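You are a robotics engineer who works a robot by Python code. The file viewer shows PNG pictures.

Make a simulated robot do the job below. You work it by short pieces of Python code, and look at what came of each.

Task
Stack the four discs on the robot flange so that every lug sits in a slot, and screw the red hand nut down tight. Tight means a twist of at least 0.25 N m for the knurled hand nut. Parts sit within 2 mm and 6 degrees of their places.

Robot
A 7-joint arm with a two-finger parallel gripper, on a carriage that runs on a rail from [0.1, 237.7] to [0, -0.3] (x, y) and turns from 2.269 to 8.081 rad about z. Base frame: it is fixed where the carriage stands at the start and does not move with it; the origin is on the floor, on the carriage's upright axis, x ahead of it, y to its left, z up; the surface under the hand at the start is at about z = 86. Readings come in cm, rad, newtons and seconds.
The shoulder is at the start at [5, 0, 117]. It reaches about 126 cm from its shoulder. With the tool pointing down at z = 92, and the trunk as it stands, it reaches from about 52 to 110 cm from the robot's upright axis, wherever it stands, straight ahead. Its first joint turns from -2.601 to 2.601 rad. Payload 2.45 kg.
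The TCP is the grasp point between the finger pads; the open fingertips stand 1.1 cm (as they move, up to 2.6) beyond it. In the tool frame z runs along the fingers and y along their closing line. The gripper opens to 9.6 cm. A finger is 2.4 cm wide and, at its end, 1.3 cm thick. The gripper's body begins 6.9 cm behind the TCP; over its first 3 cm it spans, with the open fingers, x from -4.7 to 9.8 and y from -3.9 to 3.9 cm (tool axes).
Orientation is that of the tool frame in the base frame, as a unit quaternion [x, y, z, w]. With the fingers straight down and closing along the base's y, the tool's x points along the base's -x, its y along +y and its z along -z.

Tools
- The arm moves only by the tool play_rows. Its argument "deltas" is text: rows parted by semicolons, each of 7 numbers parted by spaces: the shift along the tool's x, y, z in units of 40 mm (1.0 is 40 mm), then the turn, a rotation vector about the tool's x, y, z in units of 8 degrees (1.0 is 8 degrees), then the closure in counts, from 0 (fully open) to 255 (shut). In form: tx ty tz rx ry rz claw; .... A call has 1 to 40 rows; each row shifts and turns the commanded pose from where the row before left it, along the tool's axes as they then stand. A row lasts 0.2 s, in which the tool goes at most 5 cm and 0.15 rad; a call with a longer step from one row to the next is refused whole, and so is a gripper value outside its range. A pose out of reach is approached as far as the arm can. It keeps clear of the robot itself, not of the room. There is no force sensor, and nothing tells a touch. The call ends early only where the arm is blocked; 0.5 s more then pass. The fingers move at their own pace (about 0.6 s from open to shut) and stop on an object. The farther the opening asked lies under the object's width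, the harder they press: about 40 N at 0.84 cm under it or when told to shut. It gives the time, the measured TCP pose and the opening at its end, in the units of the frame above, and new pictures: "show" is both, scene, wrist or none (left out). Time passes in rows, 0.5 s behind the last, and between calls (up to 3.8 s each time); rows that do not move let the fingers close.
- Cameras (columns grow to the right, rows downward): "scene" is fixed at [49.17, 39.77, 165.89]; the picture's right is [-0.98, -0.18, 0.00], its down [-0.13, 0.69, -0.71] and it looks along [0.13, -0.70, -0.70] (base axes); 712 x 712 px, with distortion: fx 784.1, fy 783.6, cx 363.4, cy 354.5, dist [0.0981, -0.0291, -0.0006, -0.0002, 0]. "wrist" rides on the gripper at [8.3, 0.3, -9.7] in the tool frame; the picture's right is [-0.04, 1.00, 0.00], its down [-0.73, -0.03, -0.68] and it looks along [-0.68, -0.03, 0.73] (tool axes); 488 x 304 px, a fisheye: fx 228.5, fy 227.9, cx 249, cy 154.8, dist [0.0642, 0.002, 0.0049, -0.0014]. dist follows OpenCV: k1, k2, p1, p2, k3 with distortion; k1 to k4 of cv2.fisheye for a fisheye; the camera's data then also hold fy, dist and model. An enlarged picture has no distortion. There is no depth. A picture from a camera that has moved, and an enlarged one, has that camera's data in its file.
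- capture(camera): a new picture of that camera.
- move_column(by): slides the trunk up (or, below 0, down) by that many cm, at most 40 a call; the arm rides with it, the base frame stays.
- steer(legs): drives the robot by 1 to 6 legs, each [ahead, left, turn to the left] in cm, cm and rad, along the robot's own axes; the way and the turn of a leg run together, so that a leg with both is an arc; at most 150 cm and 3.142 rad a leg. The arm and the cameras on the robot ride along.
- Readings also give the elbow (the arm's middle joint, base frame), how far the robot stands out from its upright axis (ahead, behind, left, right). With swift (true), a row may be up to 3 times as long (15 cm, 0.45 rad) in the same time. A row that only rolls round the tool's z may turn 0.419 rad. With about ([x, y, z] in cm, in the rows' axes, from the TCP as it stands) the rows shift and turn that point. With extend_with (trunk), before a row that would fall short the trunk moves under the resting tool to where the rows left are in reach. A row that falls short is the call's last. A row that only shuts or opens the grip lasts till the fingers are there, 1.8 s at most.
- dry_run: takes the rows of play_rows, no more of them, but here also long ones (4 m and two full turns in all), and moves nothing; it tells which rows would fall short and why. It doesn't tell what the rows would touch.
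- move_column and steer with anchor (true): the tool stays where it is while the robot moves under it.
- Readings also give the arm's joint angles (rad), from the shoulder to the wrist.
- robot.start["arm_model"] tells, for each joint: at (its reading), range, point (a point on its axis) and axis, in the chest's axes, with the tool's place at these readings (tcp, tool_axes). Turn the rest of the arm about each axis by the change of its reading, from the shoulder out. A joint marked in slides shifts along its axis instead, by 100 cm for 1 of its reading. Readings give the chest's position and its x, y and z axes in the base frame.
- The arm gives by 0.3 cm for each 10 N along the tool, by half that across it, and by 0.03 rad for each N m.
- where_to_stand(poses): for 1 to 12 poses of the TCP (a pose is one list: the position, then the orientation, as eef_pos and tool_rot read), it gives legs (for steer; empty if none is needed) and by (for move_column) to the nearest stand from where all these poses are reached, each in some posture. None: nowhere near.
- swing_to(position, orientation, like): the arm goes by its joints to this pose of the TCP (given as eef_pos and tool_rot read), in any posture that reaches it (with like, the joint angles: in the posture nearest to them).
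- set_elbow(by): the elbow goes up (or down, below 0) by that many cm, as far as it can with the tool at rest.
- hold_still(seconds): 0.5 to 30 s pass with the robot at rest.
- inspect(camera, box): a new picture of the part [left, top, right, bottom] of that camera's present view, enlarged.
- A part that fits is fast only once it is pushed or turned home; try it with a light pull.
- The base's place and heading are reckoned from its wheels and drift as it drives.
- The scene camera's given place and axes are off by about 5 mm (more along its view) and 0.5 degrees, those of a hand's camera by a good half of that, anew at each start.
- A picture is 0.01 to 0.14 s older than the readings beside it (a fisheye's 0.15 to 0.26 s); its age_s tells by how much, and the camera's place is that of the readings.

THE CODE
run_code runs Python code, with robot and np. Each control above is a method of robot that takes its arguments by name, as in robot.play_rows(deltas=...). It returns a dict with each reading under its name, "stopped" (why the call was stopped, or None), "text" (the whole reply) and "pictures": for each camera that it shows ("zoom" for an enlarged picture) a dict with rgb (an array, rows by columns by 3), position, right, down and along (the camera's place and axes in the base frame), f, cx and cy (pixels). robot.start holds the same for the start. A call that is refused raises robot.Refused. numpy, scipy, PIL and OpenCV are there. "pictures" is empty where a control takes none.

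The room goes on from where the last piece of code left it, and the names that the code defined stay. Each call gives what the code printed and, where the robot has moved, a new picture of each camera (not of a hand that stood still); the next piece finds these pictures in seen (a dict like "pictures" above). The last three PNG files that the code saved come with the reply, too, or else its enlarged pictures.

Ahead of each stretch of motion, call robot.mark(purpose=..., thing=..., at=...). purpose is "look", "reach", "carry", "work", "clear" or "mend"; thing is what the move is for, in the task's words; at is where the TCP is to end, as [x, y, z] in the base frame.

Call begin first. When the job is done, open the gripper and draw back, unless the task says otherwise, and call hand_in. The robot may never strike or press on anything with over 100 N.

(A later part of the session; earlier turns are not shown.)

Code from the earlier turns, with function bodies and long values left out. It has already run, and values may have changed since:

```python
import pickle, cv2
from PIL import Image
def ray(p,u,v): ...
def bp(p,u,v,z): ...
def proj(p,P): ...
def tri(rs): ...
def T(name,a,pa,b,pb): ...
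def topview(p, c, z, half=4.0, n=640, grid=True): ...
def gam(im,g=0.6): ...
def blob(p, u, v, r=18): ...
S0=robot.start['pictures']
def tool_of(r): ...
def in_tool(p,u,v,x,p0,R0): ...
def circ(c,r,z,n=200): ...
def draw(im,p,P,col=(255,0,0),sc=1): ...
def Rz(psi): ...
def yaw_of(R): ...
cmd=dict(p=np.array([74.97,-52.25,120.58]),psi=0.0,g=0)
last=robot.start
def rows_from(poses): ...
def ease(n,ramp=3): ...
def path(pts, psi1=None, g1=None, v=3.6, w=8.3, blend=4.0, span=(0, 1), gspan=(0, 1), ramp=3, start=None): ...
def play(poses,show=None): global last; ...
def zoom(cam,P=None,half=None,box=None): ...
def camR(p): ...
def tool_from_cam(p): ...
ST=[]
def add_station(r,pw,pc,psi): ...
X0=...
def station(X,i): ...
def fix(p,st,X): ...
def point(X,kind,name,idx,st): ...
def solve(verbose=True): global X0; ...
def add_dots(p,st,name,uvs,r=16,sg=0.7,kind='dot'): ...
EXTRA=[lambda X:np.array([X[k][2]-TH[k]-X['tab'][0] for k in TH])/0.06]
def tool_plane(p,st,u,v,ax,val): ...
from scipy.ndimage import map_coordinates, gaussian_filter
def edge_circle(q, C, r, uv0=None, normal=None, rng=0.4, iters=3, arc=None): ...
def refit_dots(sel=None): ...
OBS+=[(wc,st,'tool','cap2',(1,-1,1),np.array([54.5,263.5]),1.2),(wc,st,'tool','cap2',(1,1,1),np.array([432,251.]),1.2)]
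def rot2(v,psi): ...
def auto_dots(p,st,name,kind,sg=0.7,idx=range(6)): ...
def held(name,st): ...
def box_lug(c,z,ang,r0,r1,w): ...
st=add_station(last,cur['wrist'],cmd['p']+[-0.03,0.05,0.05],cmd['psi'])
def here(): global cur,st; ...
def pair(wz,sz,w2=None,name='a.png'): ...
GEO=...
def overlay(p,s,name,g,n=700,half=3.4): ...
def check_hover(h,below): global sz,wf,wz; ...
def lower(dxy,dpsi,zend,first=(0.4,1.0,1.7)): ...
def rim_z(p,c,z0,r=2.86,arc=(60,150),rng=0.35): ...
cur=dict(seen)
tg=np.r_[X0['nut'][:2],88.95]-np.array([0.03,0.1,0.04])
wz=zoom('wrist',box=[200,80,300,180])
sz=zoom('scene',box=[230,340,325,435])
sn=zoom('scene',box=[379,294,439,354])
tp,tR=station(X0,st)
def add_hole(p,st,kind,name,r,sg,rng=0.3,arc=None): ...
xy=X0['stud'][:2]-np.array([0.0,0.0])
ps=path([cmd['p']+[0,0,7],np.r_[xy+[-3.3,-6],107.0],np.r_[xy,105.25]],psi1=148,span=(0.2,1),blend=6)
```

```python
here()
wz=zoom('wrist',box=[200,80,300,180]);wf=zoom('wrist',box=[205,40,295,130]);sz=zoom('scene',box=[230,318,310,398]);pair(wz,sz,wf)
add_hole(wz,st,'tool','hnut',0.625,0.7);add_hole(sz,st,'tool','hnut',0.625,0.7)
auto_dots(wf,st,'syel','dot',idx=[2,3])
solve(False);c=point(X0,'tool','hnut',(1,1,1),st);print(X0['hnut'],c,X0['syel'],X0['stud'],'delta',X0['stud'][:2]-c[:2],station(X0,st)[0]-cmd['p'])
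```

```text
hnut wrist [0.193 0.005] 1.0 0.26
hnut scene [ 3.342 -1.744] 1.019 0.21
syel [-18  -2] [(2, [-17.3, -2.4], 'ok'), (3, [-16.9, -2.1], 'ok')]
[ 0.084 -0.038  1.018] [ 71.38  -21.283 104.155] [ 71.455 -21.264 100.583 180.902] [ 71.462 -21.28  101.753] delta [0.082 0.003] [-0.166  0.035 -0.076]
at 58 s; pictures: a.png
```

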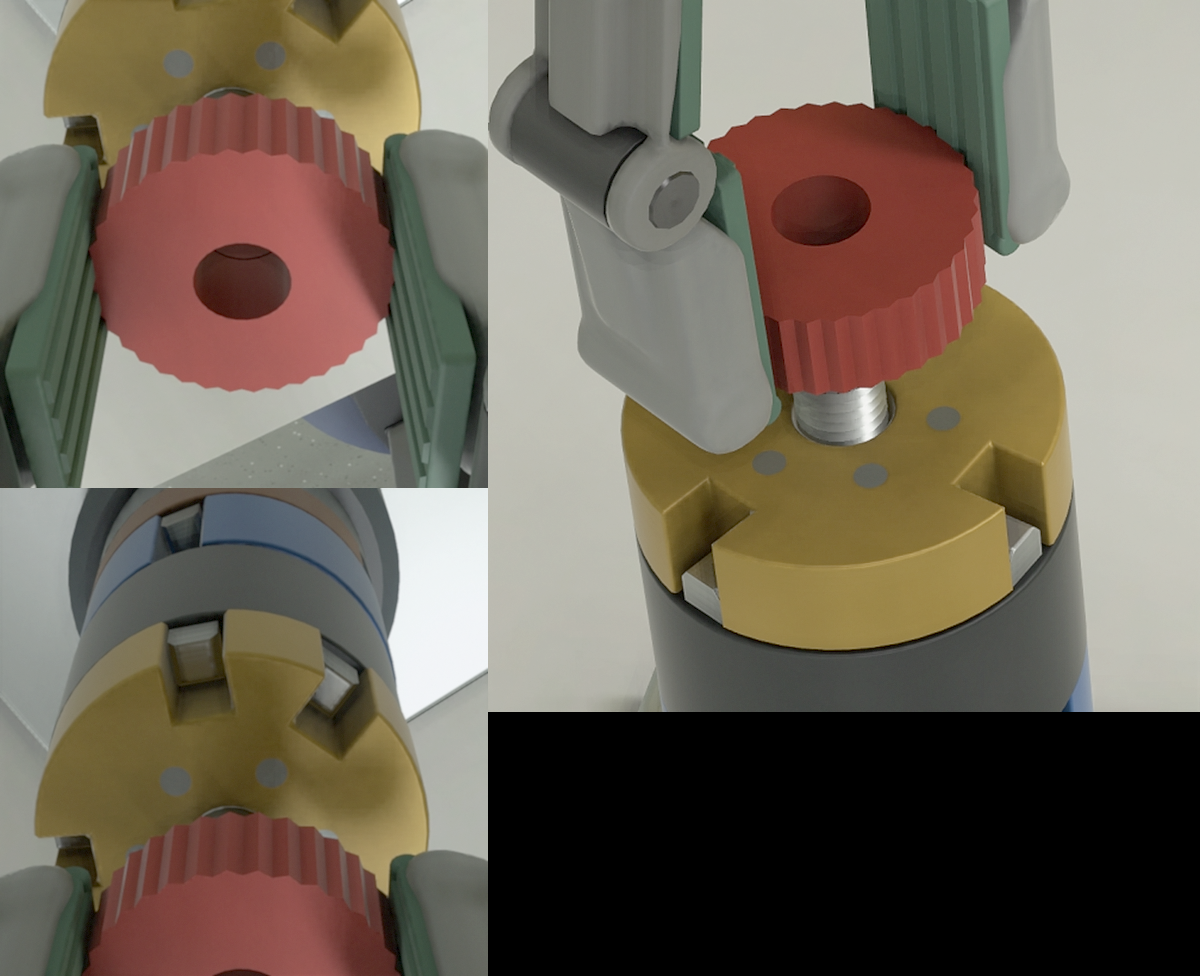

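```python
for p,s,kind,name,idx,uv,sg in OBS[-11:]:
    print(p['cam'],s,name,idx,uv,proj(fix(p,s,X0),point(X0,kind,name,idx,s))[0]-uv)
print(X0['st%d'%st],X0['wr'],X0['sc'],tool_of(last)[0],tool_from_cam(cur['wrist'])[0],tool_from_cam(wf)[0])
q=fix(wf,st,X0);im=cv2.resize(gam(q['rgb']),None,fx=2,fy=2,interpolation=cv2.INTER_CUBIC);b=X0['syel']
for ang in GEO['yel']['slot']: draw(im,q,box_lug(b,b[2],b[3]+ang,2.0,2.82,.87),sc=2)
draw(im,q,circ(b,2.85,b[2]),sc=2);draw(im,q,circ(b,.68,b[2]),sc=2)
for i in range(6): draw(im,q,circ(point(X0,'dot','syel',i,st),.22,b[2]),sc=2)
draw(im,q,circ(c,2,c[2]),(0,255,0),sc=2);draw(im,q,circ(c,2,c[2]-1.3),(0,255,0),sc=2)
Image.fromarray(im).save('a.png')
q=fix(sz,None,X0);im=gam(q['rgb']).copy()
draw(im,q,circ(b,2.85,b[2]));draw(im,q,circ(c,2,c[2]),(0,255,0));draw(im,q,circ(c,.625,c[2]),(0,255,0));draw(im,q,circ(c,2,c[2]-1.3),(0,255,0))
Image.fromarray(im).save('b.png')
```

```text
wrist 13 hnut (1, 1, 1) [241.72  282.342] [-1.859 -0.891]
scene 13 hnut (1, 1, 1) [358.215 318.776] [ 0.044 -0.173]
scene None syel 0 [383.406 187.678] [-0.376 -0.215]
scene None syel 1 [359.918 129.787] [-1.044 -0.162]
scene None syel 3 [214.564 166.32 ] [-0.906  0.71 ]
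scene None syel 4 [236.704 224.99 ] [-0.18   0.619]
scene None syel 5 [321.91  235.899] [0.034 0.115]
wrist 14 hnut (1, 1, 1) [241.861 282.332] [-2.    -0.882]
scene 14 hnut (1, 1, 1) [331.992 209.966] [ 3.701 -1.833]
wrist 14 syel 2 [271.058 284.751] [2.781 0.448]
wrist 14 syel 3 [175.162 292.997] [1.522 1.458]
[-0.129 -0.05  -0.078 -0.243  0.336 -0.111] [ 0.273  0.038  0.026  0.068 -0.355  0.323] [-0.118 -0.227 -0.332  0.07  -0.101 -0.15 ] [ 71.38 -21.24 105.19] [ 71.461 -21.157 105.265] [ 71.461 -21.157 105.265]
at 58 s; pictures: a.png, b.png
```

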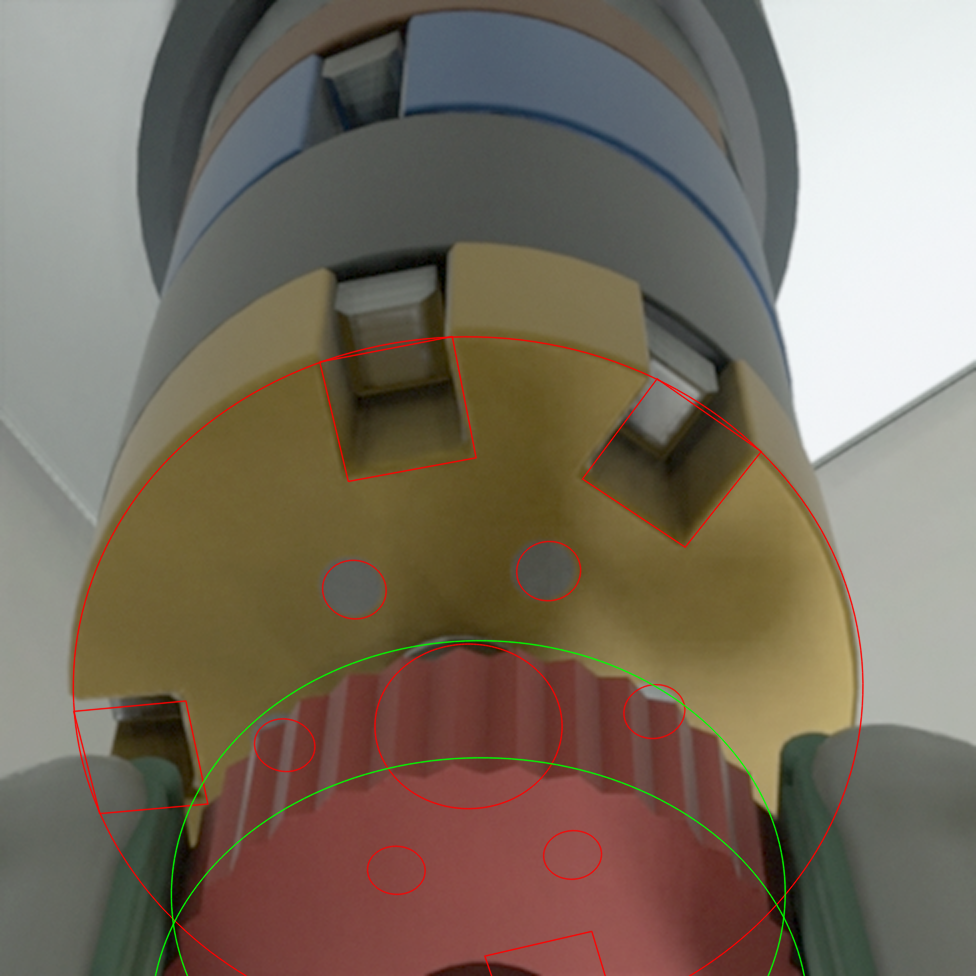

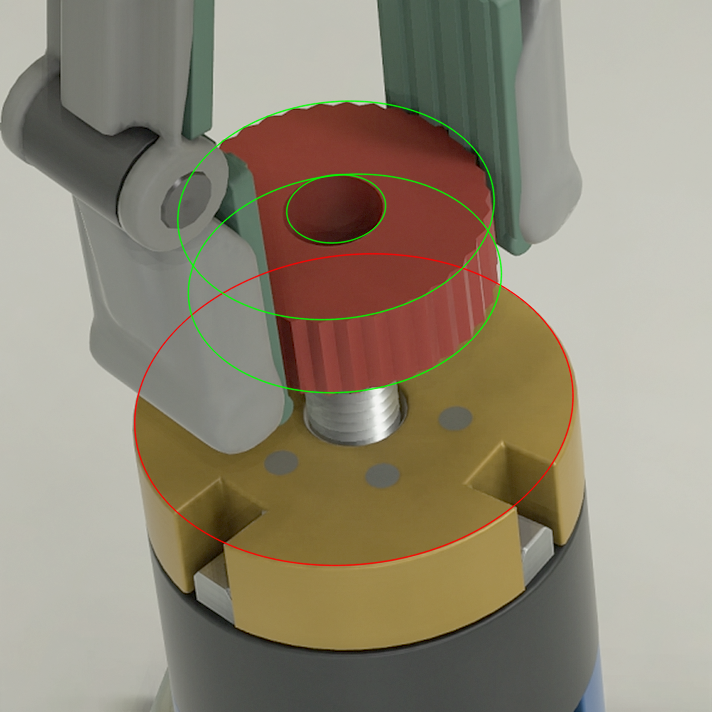

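```python
keep=OBS[-4:];del OBS[-4:];solve(False);print(X0['wr'],X0['sc'],X0['syel'],X0['hnut'])
b=X0['syel'];pts=[]
L=box_lug(b,b[2],b[3]+155,2.0,2.82,.87);M=box_lug(b,b[2],b[3]+110,2.0,2.82,.87);N=box_lug(b,b[2],b[3]-120,2.0,2.82,.87)
q=fix(wf,st,X0);print(proj(q,L[:4])*2,proj(q,M[:4])*2,proj(q,N[:4])*2)
w2=zoom('wrist',box=[170,0,330,160]);Image.fromarray(cv2.resize(gam(w2['rgb']),None,fx=2,fy=2,interpolation=cv2.INTER_CUBIC)).save('b.png')
im=cv2.resize(gam(q['rgb']),None,fx=2,fy=2,interpolation=cv2.INTER_CUBIC)
for A in (L,M,N): draw(im,q,A,sc=2)
draw(im,q,circ(b,2.85,b[2]),sc=2);draw(im,q,circ(X0['stud'],2.93,91.8),(0,0,255),sc=2);draw(im,q,circ(X0['stud'],3.65,89.5),(0,0,255),sc=2)
c=point(X0,'tool','hnut',(1,1,1),st);draw(im,q,circ(c,2,c[2]),(0,255,0),sc=2);draw(im,q,circ(c,2,c[2]-1.3),(0,255,0),sc=2)
Image.fromarray(im).save('a.png')
print({k:v for k,v in wf.items() if k!='rgb'});print(cur['wrist']['position'],cur['wrist']['right'],cur['wrist']['along'],yaw_of(ST[st][1]),ST[st][1].apply([0,0,1]))
```

```text
[ 0.28   0.05   0.002  0.155 -0.24   0.326] [-0.018 -0.216 -0.358  0.065 -0.052 -0.195] [ 71.451 -21.307 100.517 180.427] [ 0.009 -0.023  1.122]
[[507.247 461.205]
 [486.17  341.173]
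 [354.876 364.463]
 [380.592 482.805]] [[711.965 552.308]
 [788.977 458.743]
 [687.512 385.595]
 [611.865 483.483]] [[215.268 697.932]
 [104.195 706.721]
 [127.521 808.47 ]
 [234.759 800.301]]
{'position': array([ 78.35, -25.86, 114.97]), 'right': array([-0.565, -0.825, -0.001]), 'down': array([-0.606,  0.414,  0.679]), 'along': array([-0.56 ,  0.385, -0.734]), 'f': 1114.4, 'cx': 238.5, 'cy': 609.7, 'age_s': 0.184, 'cam': 'wrist', 'tool': (array([ 71.461, -21.157, 105.265]), Rotation.from_matrix(array([[ 0.846, -0.533,  0.   ],
                            [-0.533, -0.846,  0.001],
                            [-0.001, -0.001, -1.   ]])))}
[ 78.35 -25.86 114.97] [-0.565 -0.825 -0.001] [-0.56   0.385 -0.734] 147.88891186768242 [ 0.  0. -1.]
at 58 s; pictures: b.png, a.png
```

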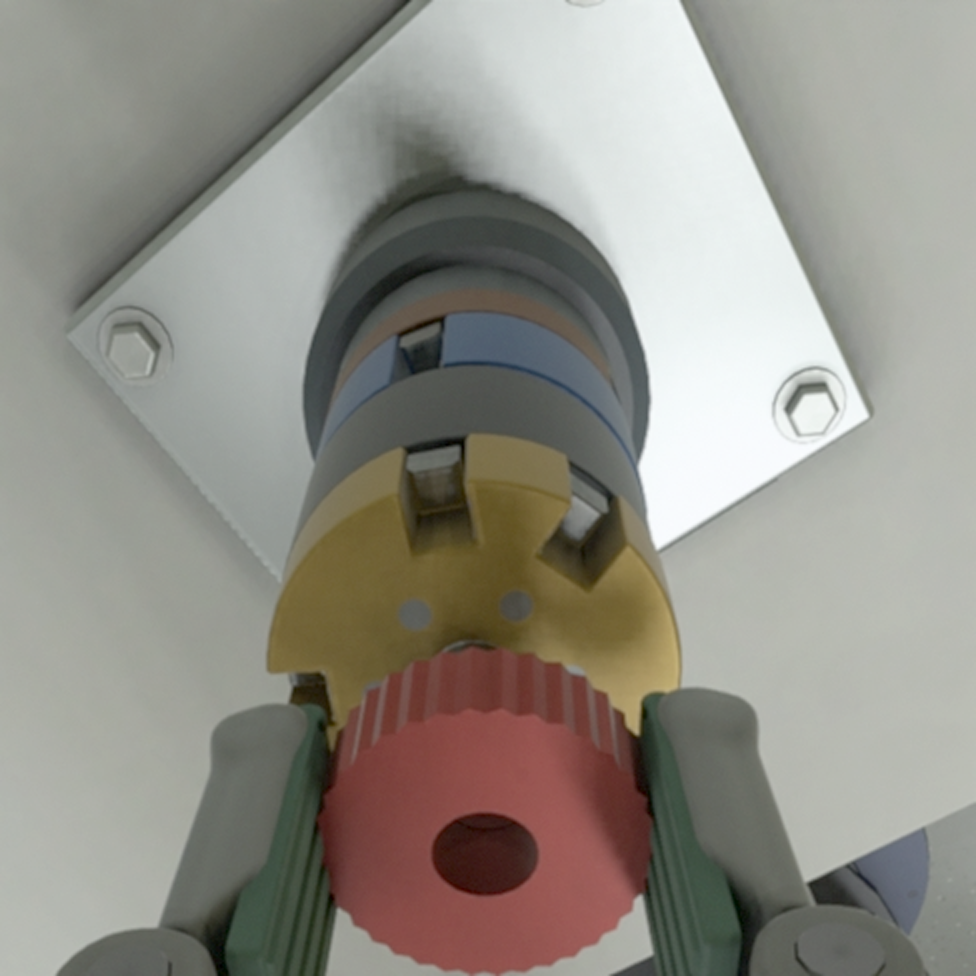

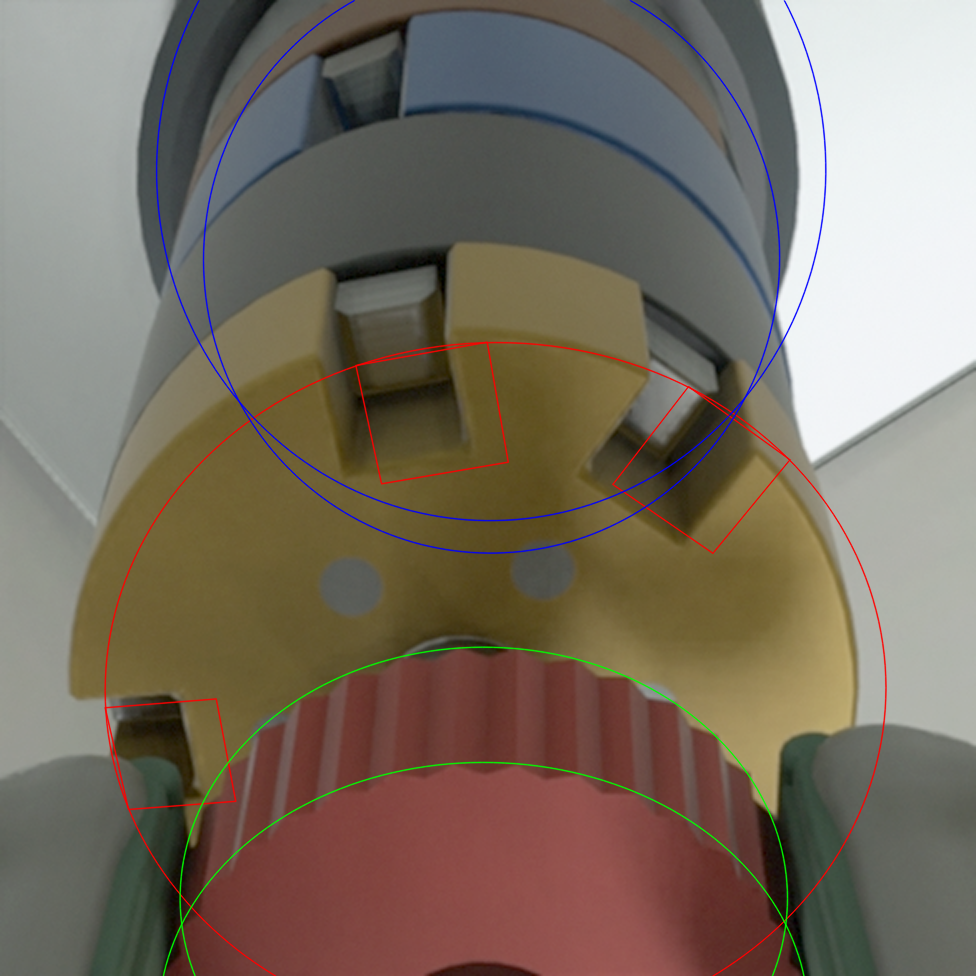

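```python
last=robot.hold_still(seconds=0.5);print(last['eef_pos'],last['tool_rot'])
ST.pop();X0.pop('st%d'%st)
def here2():
    global cur,st
    cur=dict(wrist=robot.capture(camera='wrist')['pictures']['wrist'],scene=S0['scene'])
    st=add_station(last,cur['wrist'],cmd['p']+[-0.03,0.05,0.0],cmd['psi']);X0['st%d'%st]=np.zeros(6);return st
here2()
wz=zoom('wrist',box=[200,80,300,180]);wf=zoom('wrist',box=[205,40,295,130]);sz=zoom('scene',box=[230,318,310,398]);pair(wz,sz,wf)
add_hole(wz,st,'tool','hnut',0.625,0.7);add_hole(sz,st,'tool','hnut',0.625,0.7)
auto_dots(wf,st,'syel','dot',idx=[2,3])
solve(False);c=point(X0,'tool','hnut',(1,1,1),st);print(X0['hnut'],c,X0['syel'],X0['stud'],'delta',X0['stud'][:2]-c[:2],station(X0,st)[0]-cmd['p'],X0['st%d'%st])
for p,s,kind,name,idx,uv,sg in OBS[-4:]:
    print(p['cam'],s,name,idx,uv,proj(fix(p,s,X0),point(X0,kind,name,idx,s))[0]-uv)
```

```text
[71.37, -21.26, 105.2] [0.961, -0.277, 0.0, -0.001]
hnut wrist [-0.024 -0.029] 0.997 0.25
hnut scene [ 2.639 -1.576] 1.018 0.24
syel [-1 -2] [(2, [-2.3, -1.0], 'ok'), (3, [-1.9, -1.1], 'ok')]
[ 0.001 -0.023  1.127] [ 71.411 -21.226 104.124] [ 71.454 -21.303 100.513 180.405] [ 71.462 -21.296 101.702] delta [ 0.052 -0.07 ] [-0.063  0.054  0.001] [-0.019 -0.019  0.014  0.005 -0.008  0.004]
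wrist 14 hnut (1, 1, 1) [241.644 282.298] [0.081 0.048]
scene 14 hnut (1, 1, 1) [332.164 210.435] [-0.136  0.065]
wrist 14 syel 2 [285.476 286.681] [ 0.096 -0.073]
wrist 14 syel 3 [189.547 294.341] [-0.197  0.026]
at 59 s; pictures: scene, wrist, a.png
```

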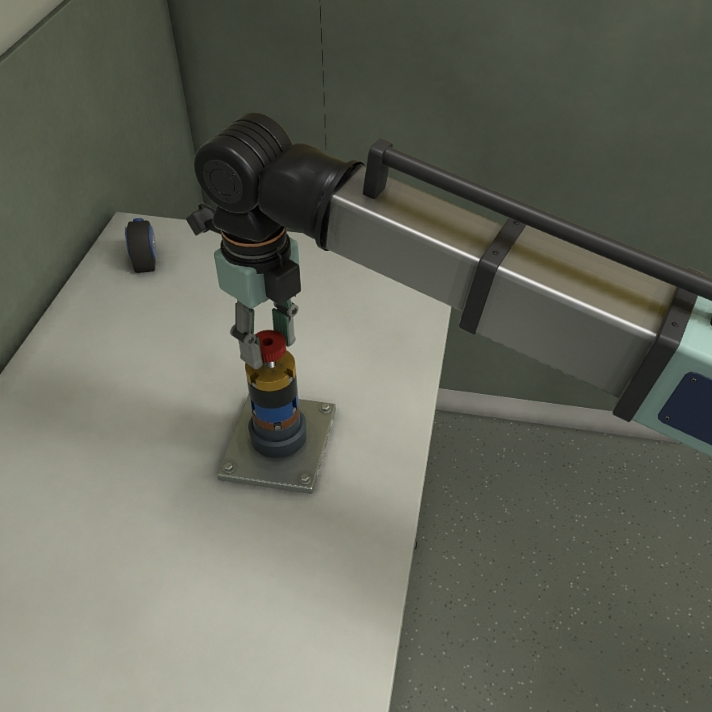

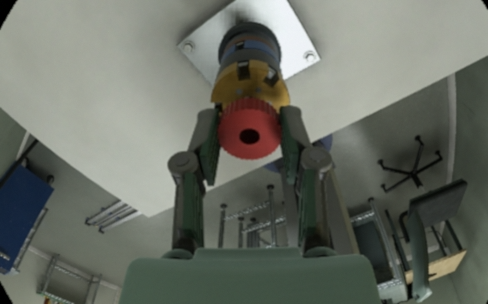

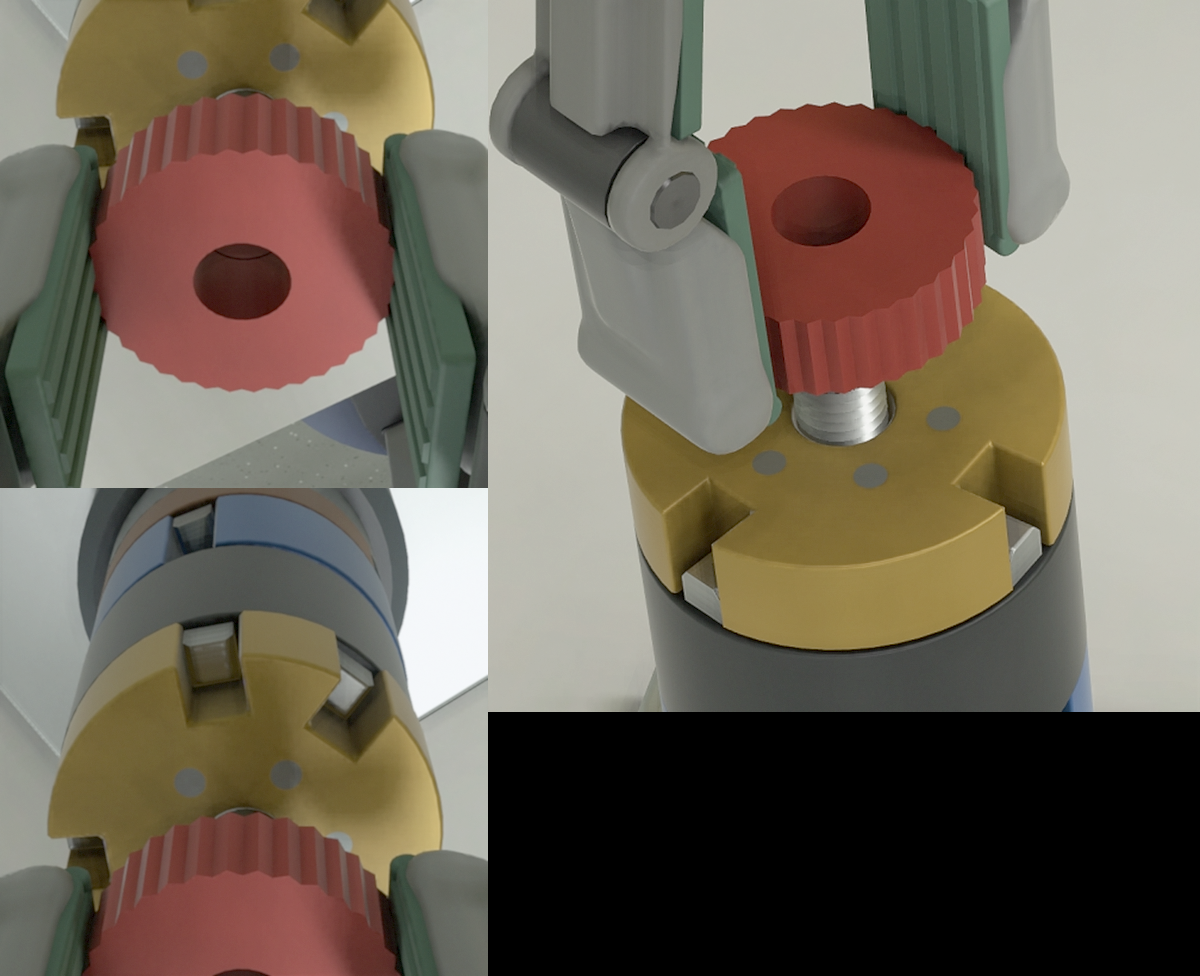

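```python
xy=cmd['p'][:2]+[0.06,-0.06];psi=cmd['psi']
play([(np.r_[xy,z],psi,255) for z in (104.95,104.6,104.3,104.1,104.1,104.1)])
def nut_scene(show=True,z0=None,box=[235,325,305,395],name='a.png'):
    # nut height from its bore's rim in the scene camera, taking it to be on the stud's axis
    p=zoom('scene',box=box);q=fix(p,None,X0)
    C=np.r_[X0['stud'][:2],z0];c,s,e=edge_circle(q,C,0.625,rng=0.45,iters=5)
    o,d=ray(q,*c);t=np.dot(X0['stud'][:2]-o[:2],d[:2])/np.dot(d[:2],d[:2]);P=o+t*d
    print('nut top',P,'scale',round(s,3),'e',round(e,2))
    im=gam(q['rgb']).copy();draw(im,q,circ(P,.625,P[2]),(0,255,0))
    w=zoom('wrist',box=[200,70,300,170]);o=np.zeros((712,1200,3),np.uint8);o[:488,:488]=gam(w['rgb']);o[:,488:]=im;Image.fromarray(o).save(name)
    q=fix(w,14,X0);C=point(X0,'tool','hnut',(1,1,1),14);c,s,e=edge_circle(q,C,0.625,rng=0.5,iters=5)
    print('in hand (on x=0)',tool_plane(w,14,*c,0,0.0),'scale',round(s,3),'e',round(e,2))
    return P
nut_scene(z0=103.05);
```

```text
t 60.0 n 6 stop None pos [ 71.56 -21.27 104.18] err [0.04  0.091 0.08 ] roterr [ 0.252  0.047 -0.158] grip 3.82 q [0.312, 1.695, 0.122, 0.122, 0.005, -1.696, -2.894]
nut top [ 71.477 -21.291 102.962] scale 1.014 e 0.05
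in hand (on x=0) [ 0.    -0.009  1.102] scale 1.003 e 0.21
at 60 s; pictures: scene, wrist, a.png
```

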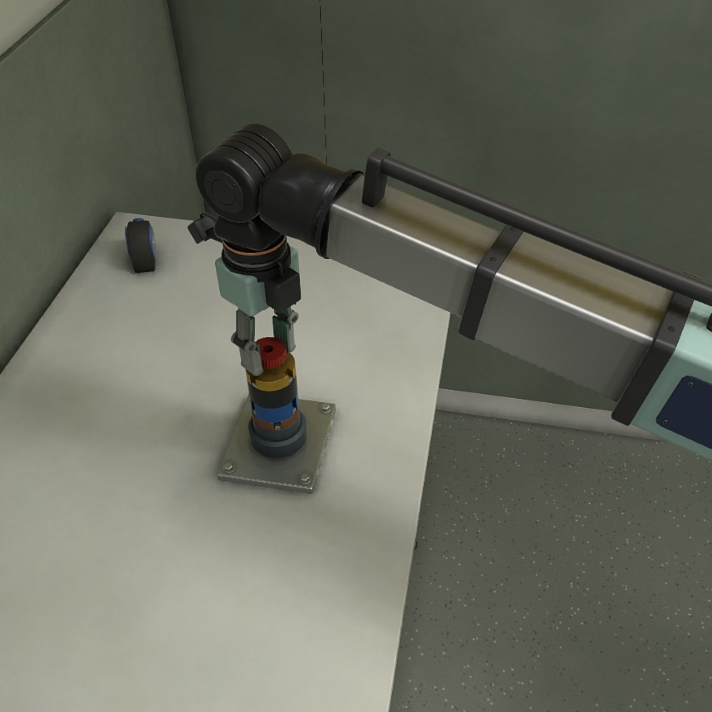

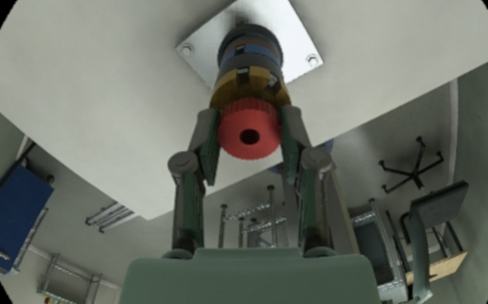

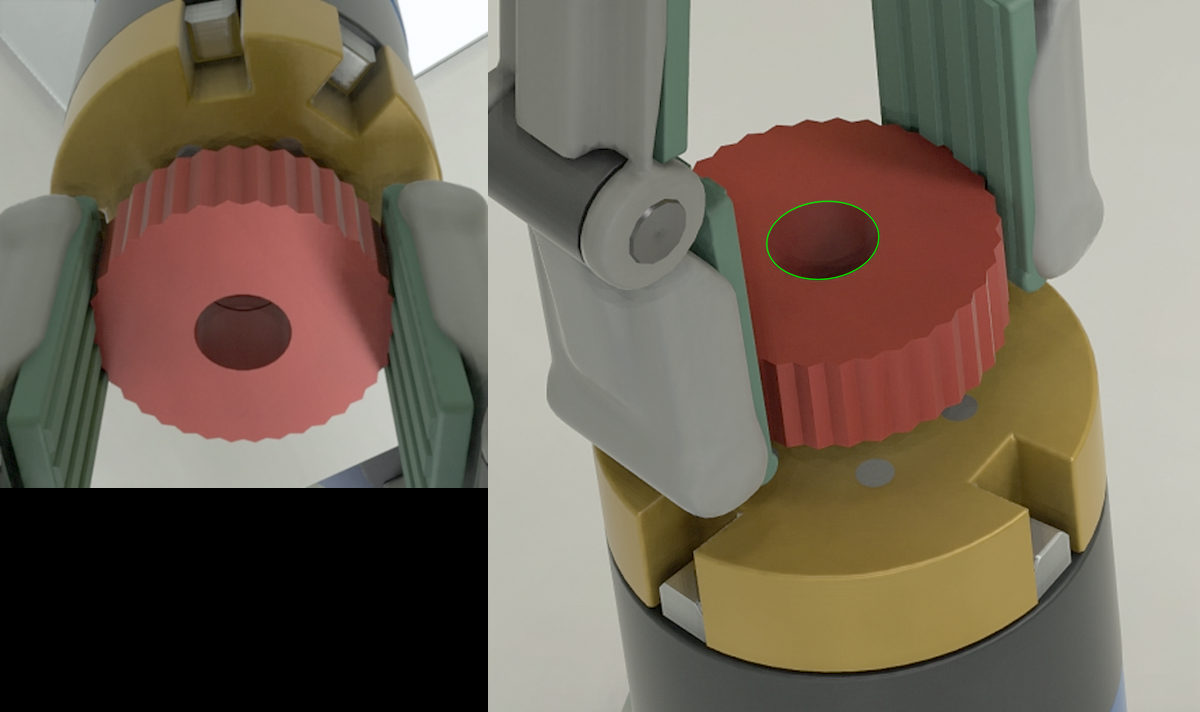

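```python
def turn(psi1,dz,g=255,step=20,pre=0.0,ramp=2):
    psi0=cmd['psi'];p=cmd['p']
    for n in range(1,80):
        e=ease(n,ramp)
        if np.diff(np.r_[0,e]).max()*abs(psi1-psi0)<=step:break
    return [(p+[0,0,dz*a+pre*min(1,(i+1)/2)],psi0+a*(psi1-psi0),g) for i,a in enumerate(e)]
ps=turn(-183,-0.16,step=16,pre=-0.15)
print(len(ps),robot.dry_run(deltas=rows_from(ps))['text'])
robot.mark(purpose='work',thing='red hand nut',at=list(ps[-1][0]))
try:
    play(ps+[ps[-1]]);nut_scene(z0=102.75)
except robot.Refused as e: print('refused',e)
```

```text
23 every row is in reach
t 65.1 n 24 stop None pos [ 71.55 -21.3  103.94] err [0.03  0.061 0.15 ] roterr [0.232 0.109 0.021] grip 3.82 q [0.311, 1.693, 0.122, 0.122, 0.003, -1.696, 2.882]
nut top [ 71.525 -21.273 102.809] scale 1.086 e 1.24
in hand (on x=0) [ 0.    -0.011  1.102] scale 0.998 e 0.24
at 65 s; pictures: scene, wrist, a.png
```

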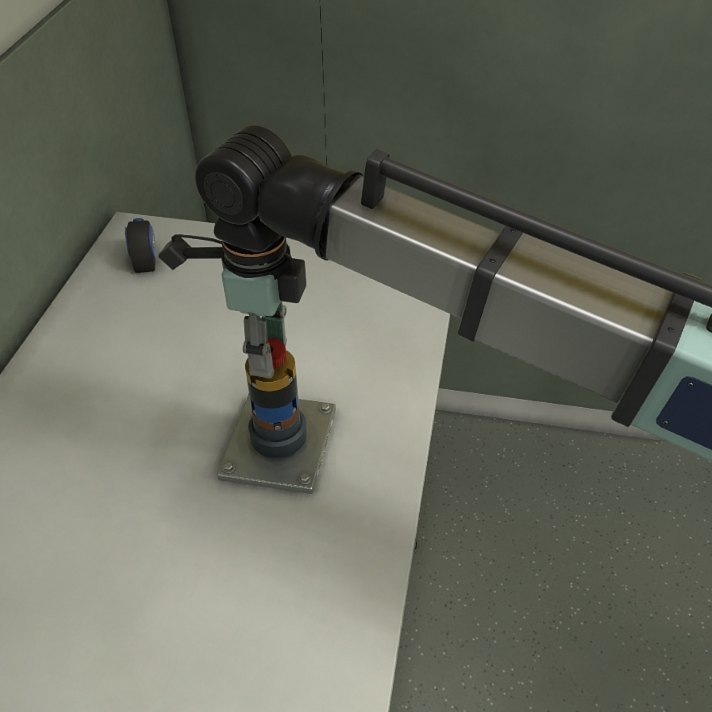

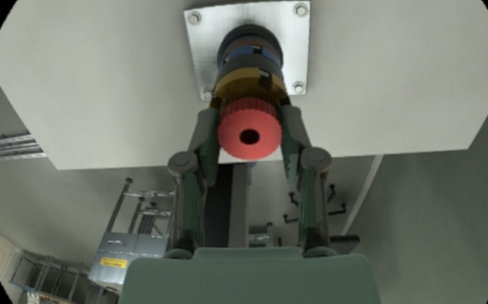

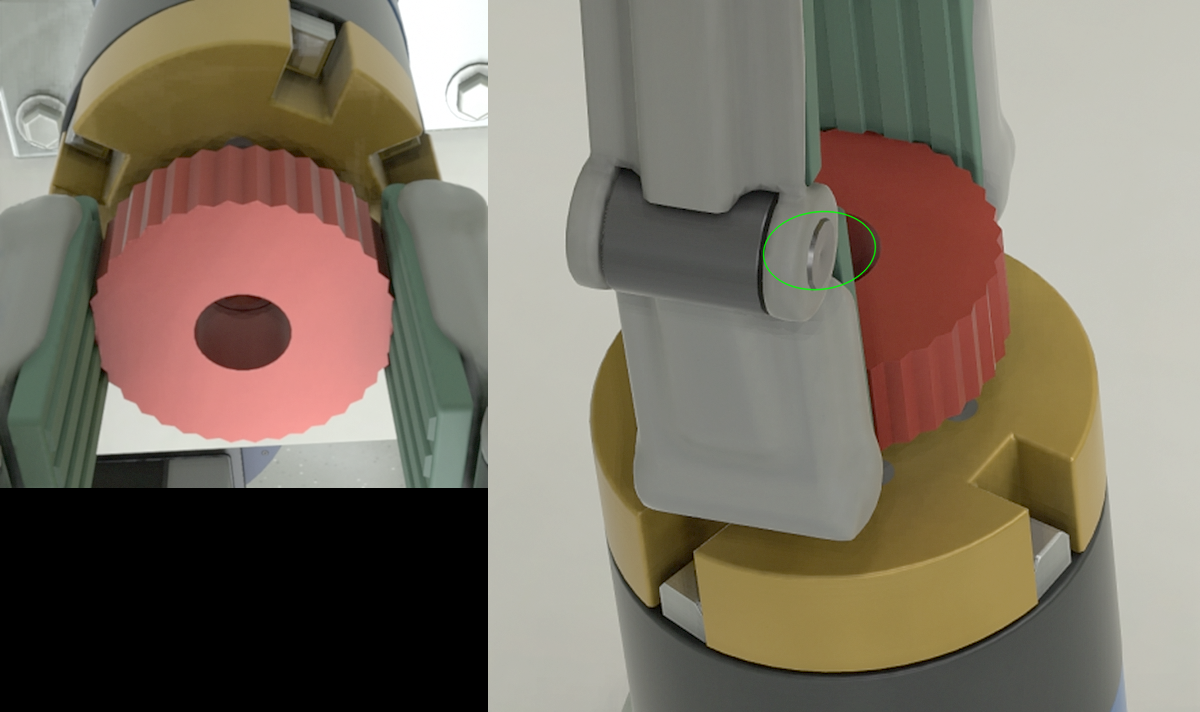

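```python
def wind_back(z,psi1=148):
    ps=[(cmd['p'],cmd['psi'],105)]+turn(psi1,z-cmd['p'][2],g=105,step=23.5)
    return ps
play(wind_back(103.9));nut_scene(z0=102.8);
```

```text
t 69.4 n 17 stop None pos [ 71.45 -21.35 103.91] err [-0.07   0.011  0.01 ] roterr [ 0.252  0.047 -0.048] grip 5.64 q [0.311, 1.693, 0.122, 0.122, 0.002, -1.695, -2.892]
nut top [ 71.478 -21.291 102.801] scale 1.013 e 0.02
in hand (on x=0) [ 0.    -0.042  0.959] scale 0.998 e 0.21
at 69 s; pictures: scene, wrist, a.png
```

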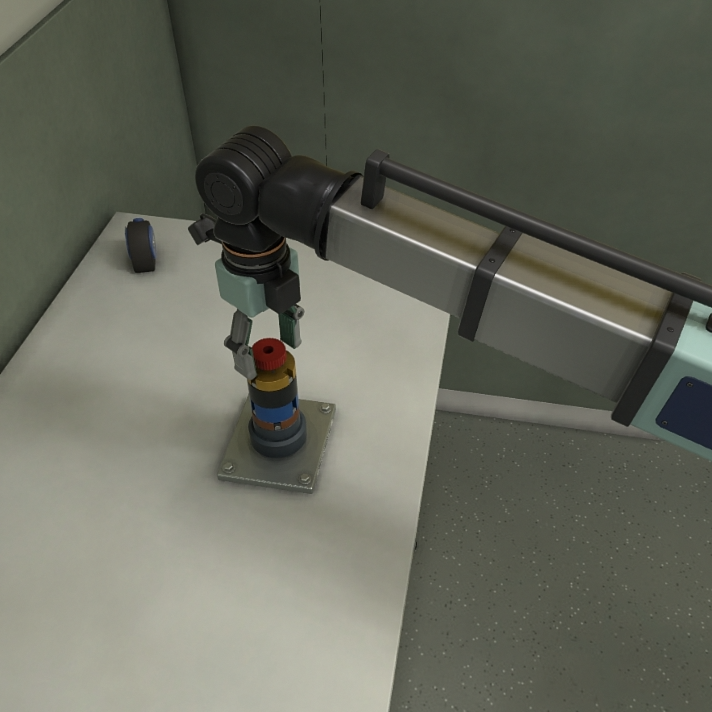

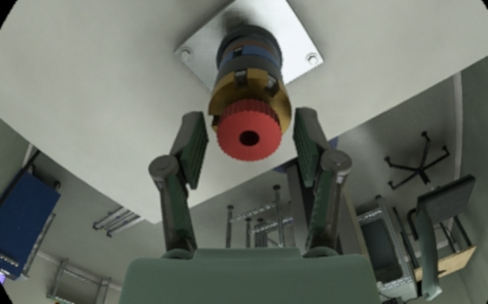

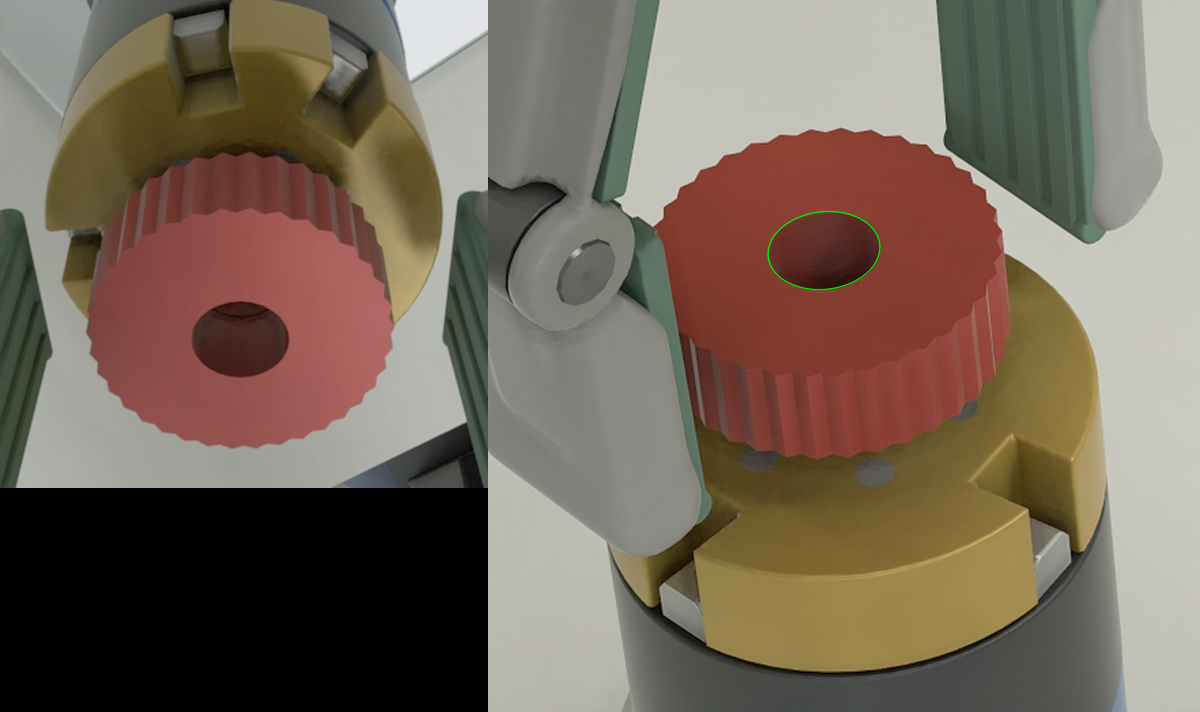

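```python
def stroke(psi1=-183,step=20,dxy=(0,0)):
    p=cmd['p'].copy();psi0=cmd['psi']
    ps=[(p,psi0,255)]+turn(psi1,0.175*(psi1-psi0)/360,step=step)
    return play(ps)
stroke()
play(wind_back(103.85));nut_scene(z0=102.64);
```

```text
t 74.3 n 20 stop None pos [ 71.69 -21.28 103.8 ] err [0.17  0.081 0.061] roterr [ 0.229 -0.006  0.021] grip 3.9 q [0.311, 1.691, 0.122, 0.122, 0.003, -1.693, 2.882]
t 78.6 n 17 stop None pos [ 71.65 -21.29 103.82] err [ 0.13   0.071 -0.03 ] roterr [-0.079  0.142  0.062] grip 5.64 q [0.309, 1.691, 0.122, 0.122, 0.0, -1.695, -2.894]
nut top [ 71.477 -21.291 102.641] scale 1.013 e 0.24
in hand (on x=0) [0.    0.001 1.069] scale 1.001 e 0.26
at 79 s; pictures: scene, wrist, a.png
```

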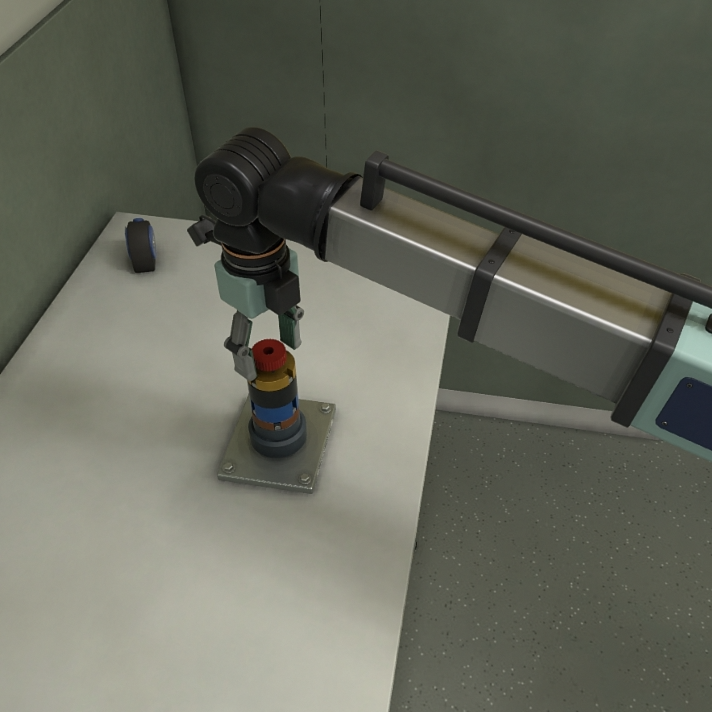

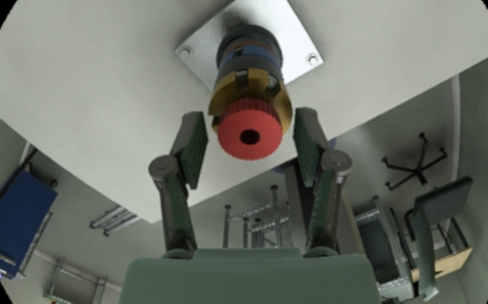

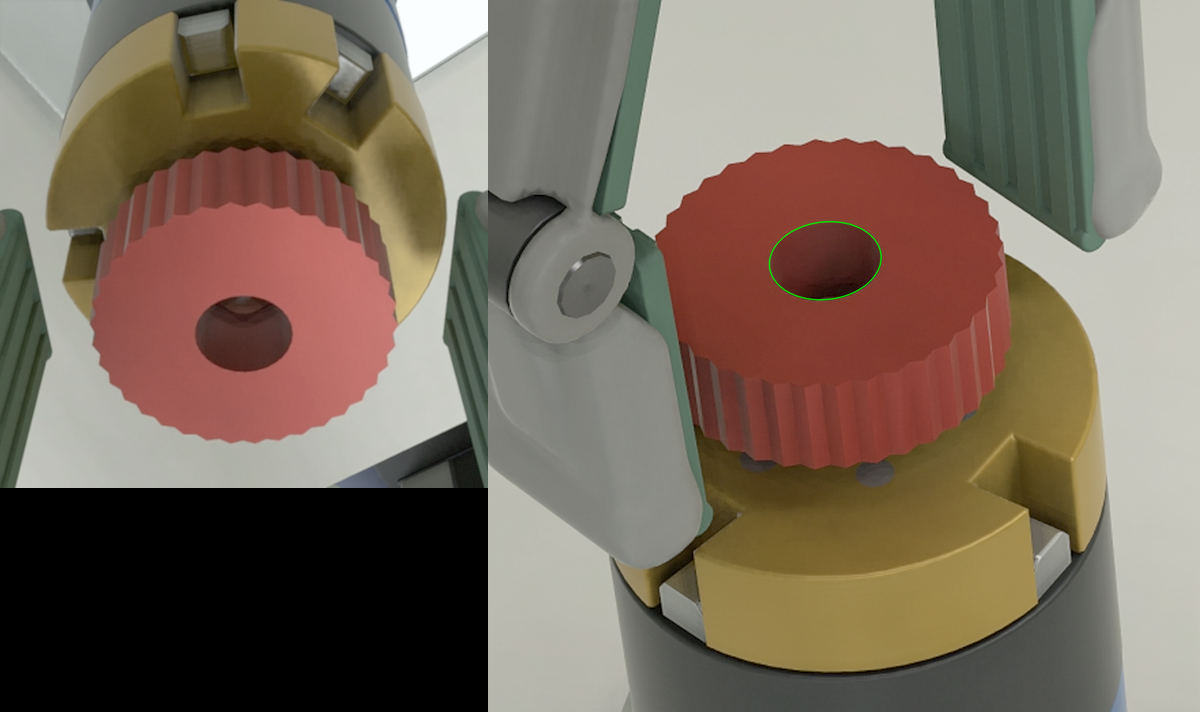

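```python
stroke()
ps=wind_back(103.8);n=len(ps)
ps=[(q[0]+np.array([-0.05,0.02,0])*min(1,i/4),q[1],q[2]) for i,q in enumerate(ps)]
play(ps);nut_scene(z0=102.48);
```

```text
t 83.5 n 20 stop None pos [ 71.56 -21.21 103.68] err [ 0.04   0.151 -0.009] roterr [ 0.112 -0.118  0.25 ] grip 3.89 q [0.311, 1.689, 0.122, 0.122, 0.0, -1.688, 2.88]
t 87.8 n 17 stop None pos [ 71.37 -21.32 103.79] err [-0.1    0.021 -0.01 ] roterr [0.173 0.189 0.062] grip 5.68 q [0.311, 1.691, 0.122, 0.122, 0.002, -1.695, -2.896]
nut top [ 71.477 -21.291 102.479] scale 1.012 e 0.01
in hand (on x=0) [ 0.    -0.033  1.293] scale 0.995 e 0.03
at 88 s; pictures: scene, wrist, a.png
```

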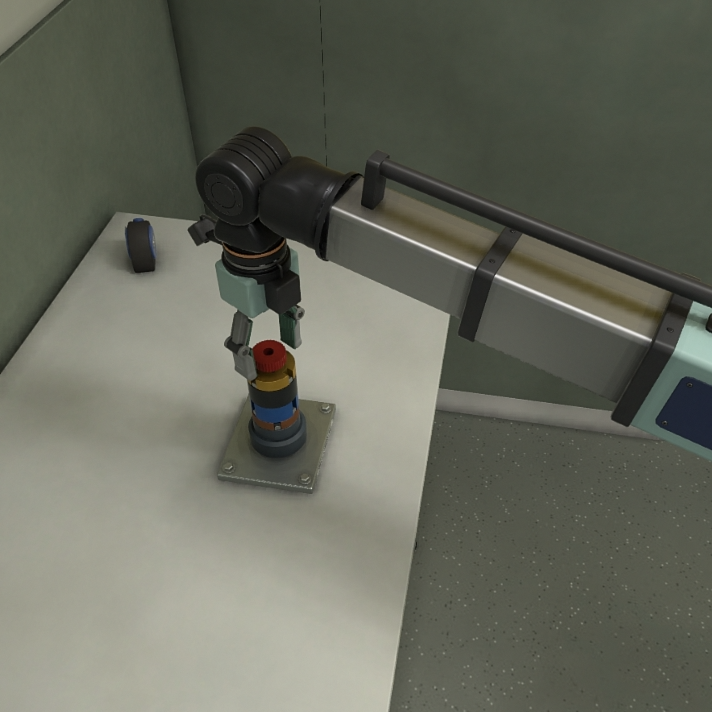

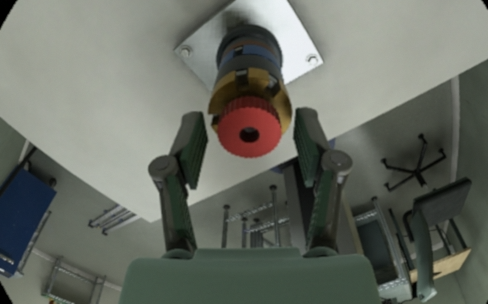

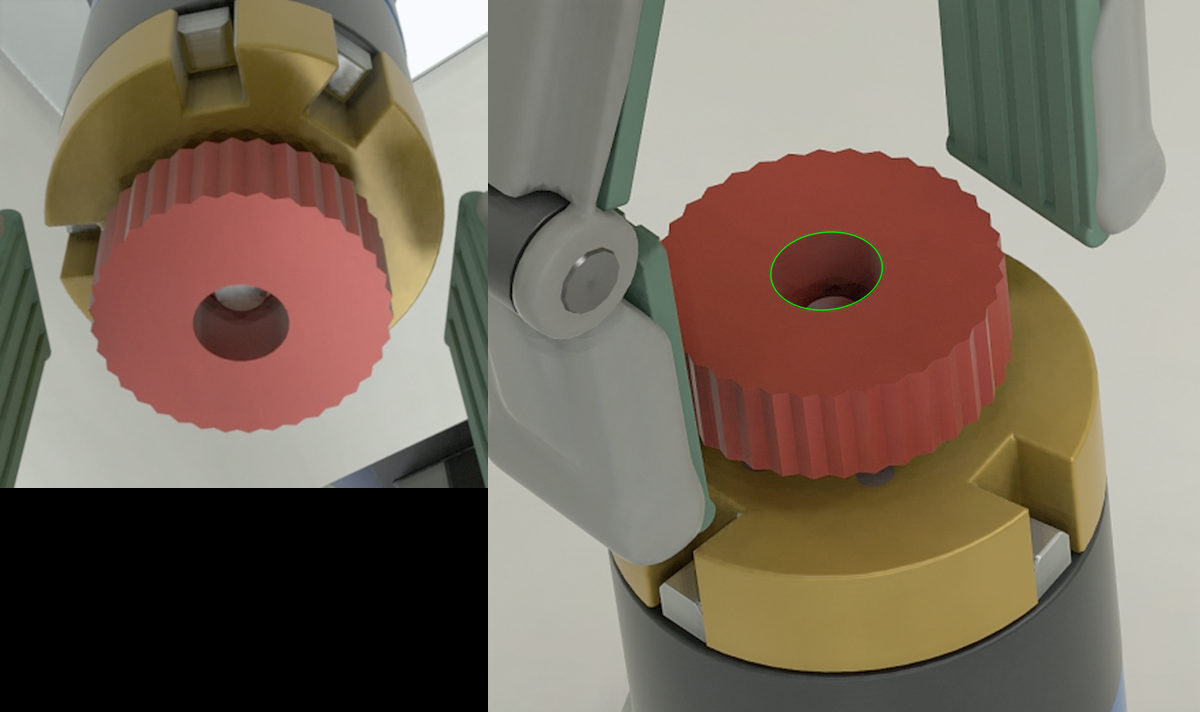

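```python
def knurl(show=False):
    w=zoom('wrist',box=[200,75,300,175]);q=fix(w,14,X0);tp,tR=station(X0,14)
    C=tp+tR.apply([0,-0.02,1.35]);c,s,e=edge_circle(q,C,0.625,rng=0.5,iters=5)
    h=tool_plane(w,14,*c,0,0.0);t=np.radians(np.arange(125,235,0.25));rs=np.linspace(1.86,2.04,10)
    P=h+np.stack([rs[:,None]*np.cos(t),rs[:,None]*np.sin(t),0*rs[:,None]*t],-1).reshape(-1,3)
    uv=proj(q,tp+tR.apply(P));im=q['rgb'].astype(float);red=(im[...,0]-im[...,1])/(im.sum(2)+10)
    v=map_coordinates(red,[uv[:,1],uv[:,0]],order=1).reshape(10,-1).mean(0);v=(v-np.polyval(np.polyfit(t,v,3),t))*np.hanning(len(t))
    A={n:abs((v*np.exp(-1j*n*t)).sum()) for n in range(24,50)};n=max(A,key=A.get)
    ph=-np.degrees(np.angle((v*np.exp(-1j*36*(t-np.pi))).sum()))/36
    Image.fromarray(gam(w['rgb'])).save('k.png')
    p,R=tool_of(last);ye=(yaw_of(R)-cmd['psi']+180)%360-180;yc=(yaw_of(tool_from_cam(w)[1])-cmd['psi']+180)%360-180
    print('psi',round(cmd['psi'],1),'teeth',n,'phase',round(ph,2),'hole',h,'yaw lag',round(ye,2),round(yc,2),'q lag',round(-np.degrees(last['joint angles'][0]+last['joint angles'][6])-cmd['psi'],2))
    return ph
play([(cmd['p'],cmd['psi'],255)]);knurl()
ps=turn(-85,-0.175*233/360,step=20);play(ps+[ps[-1]]);knurl();
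```

```text
t 89.0 n 1 stop None pos [ 71.38 -21.3  103.82] err [-0.09   0.041  0.02 ] roterr [ 0.22  -0.063  0.062] grip 3.87 q [0.311, 1.691, 0.122, 0.122, 0.003, -1.691, -2.896]
psi 148.0 teeth 36 phase 0.28 hole [ 0.    -0.006  1.329] yaw lag 0.06 0.04 q lag 0.11
t 92.3 n 15 stop None pos [ 71.56 -21.21 103.85] err [0.09  0.131 0.163] roterr [ 0.155  0.169 -0.056] grip 3.87 q [0.309, 1.689, 0.122, 0.122, 0.0, -1.693, 1.173]
psi -85.0 teeth 36 phase 0.29 hole [ 0.    -0.004  1.327] yaw lag -0.06 -0.02 q lag 0.09
at 92 s; pictures: scene, wrist, k.png
```

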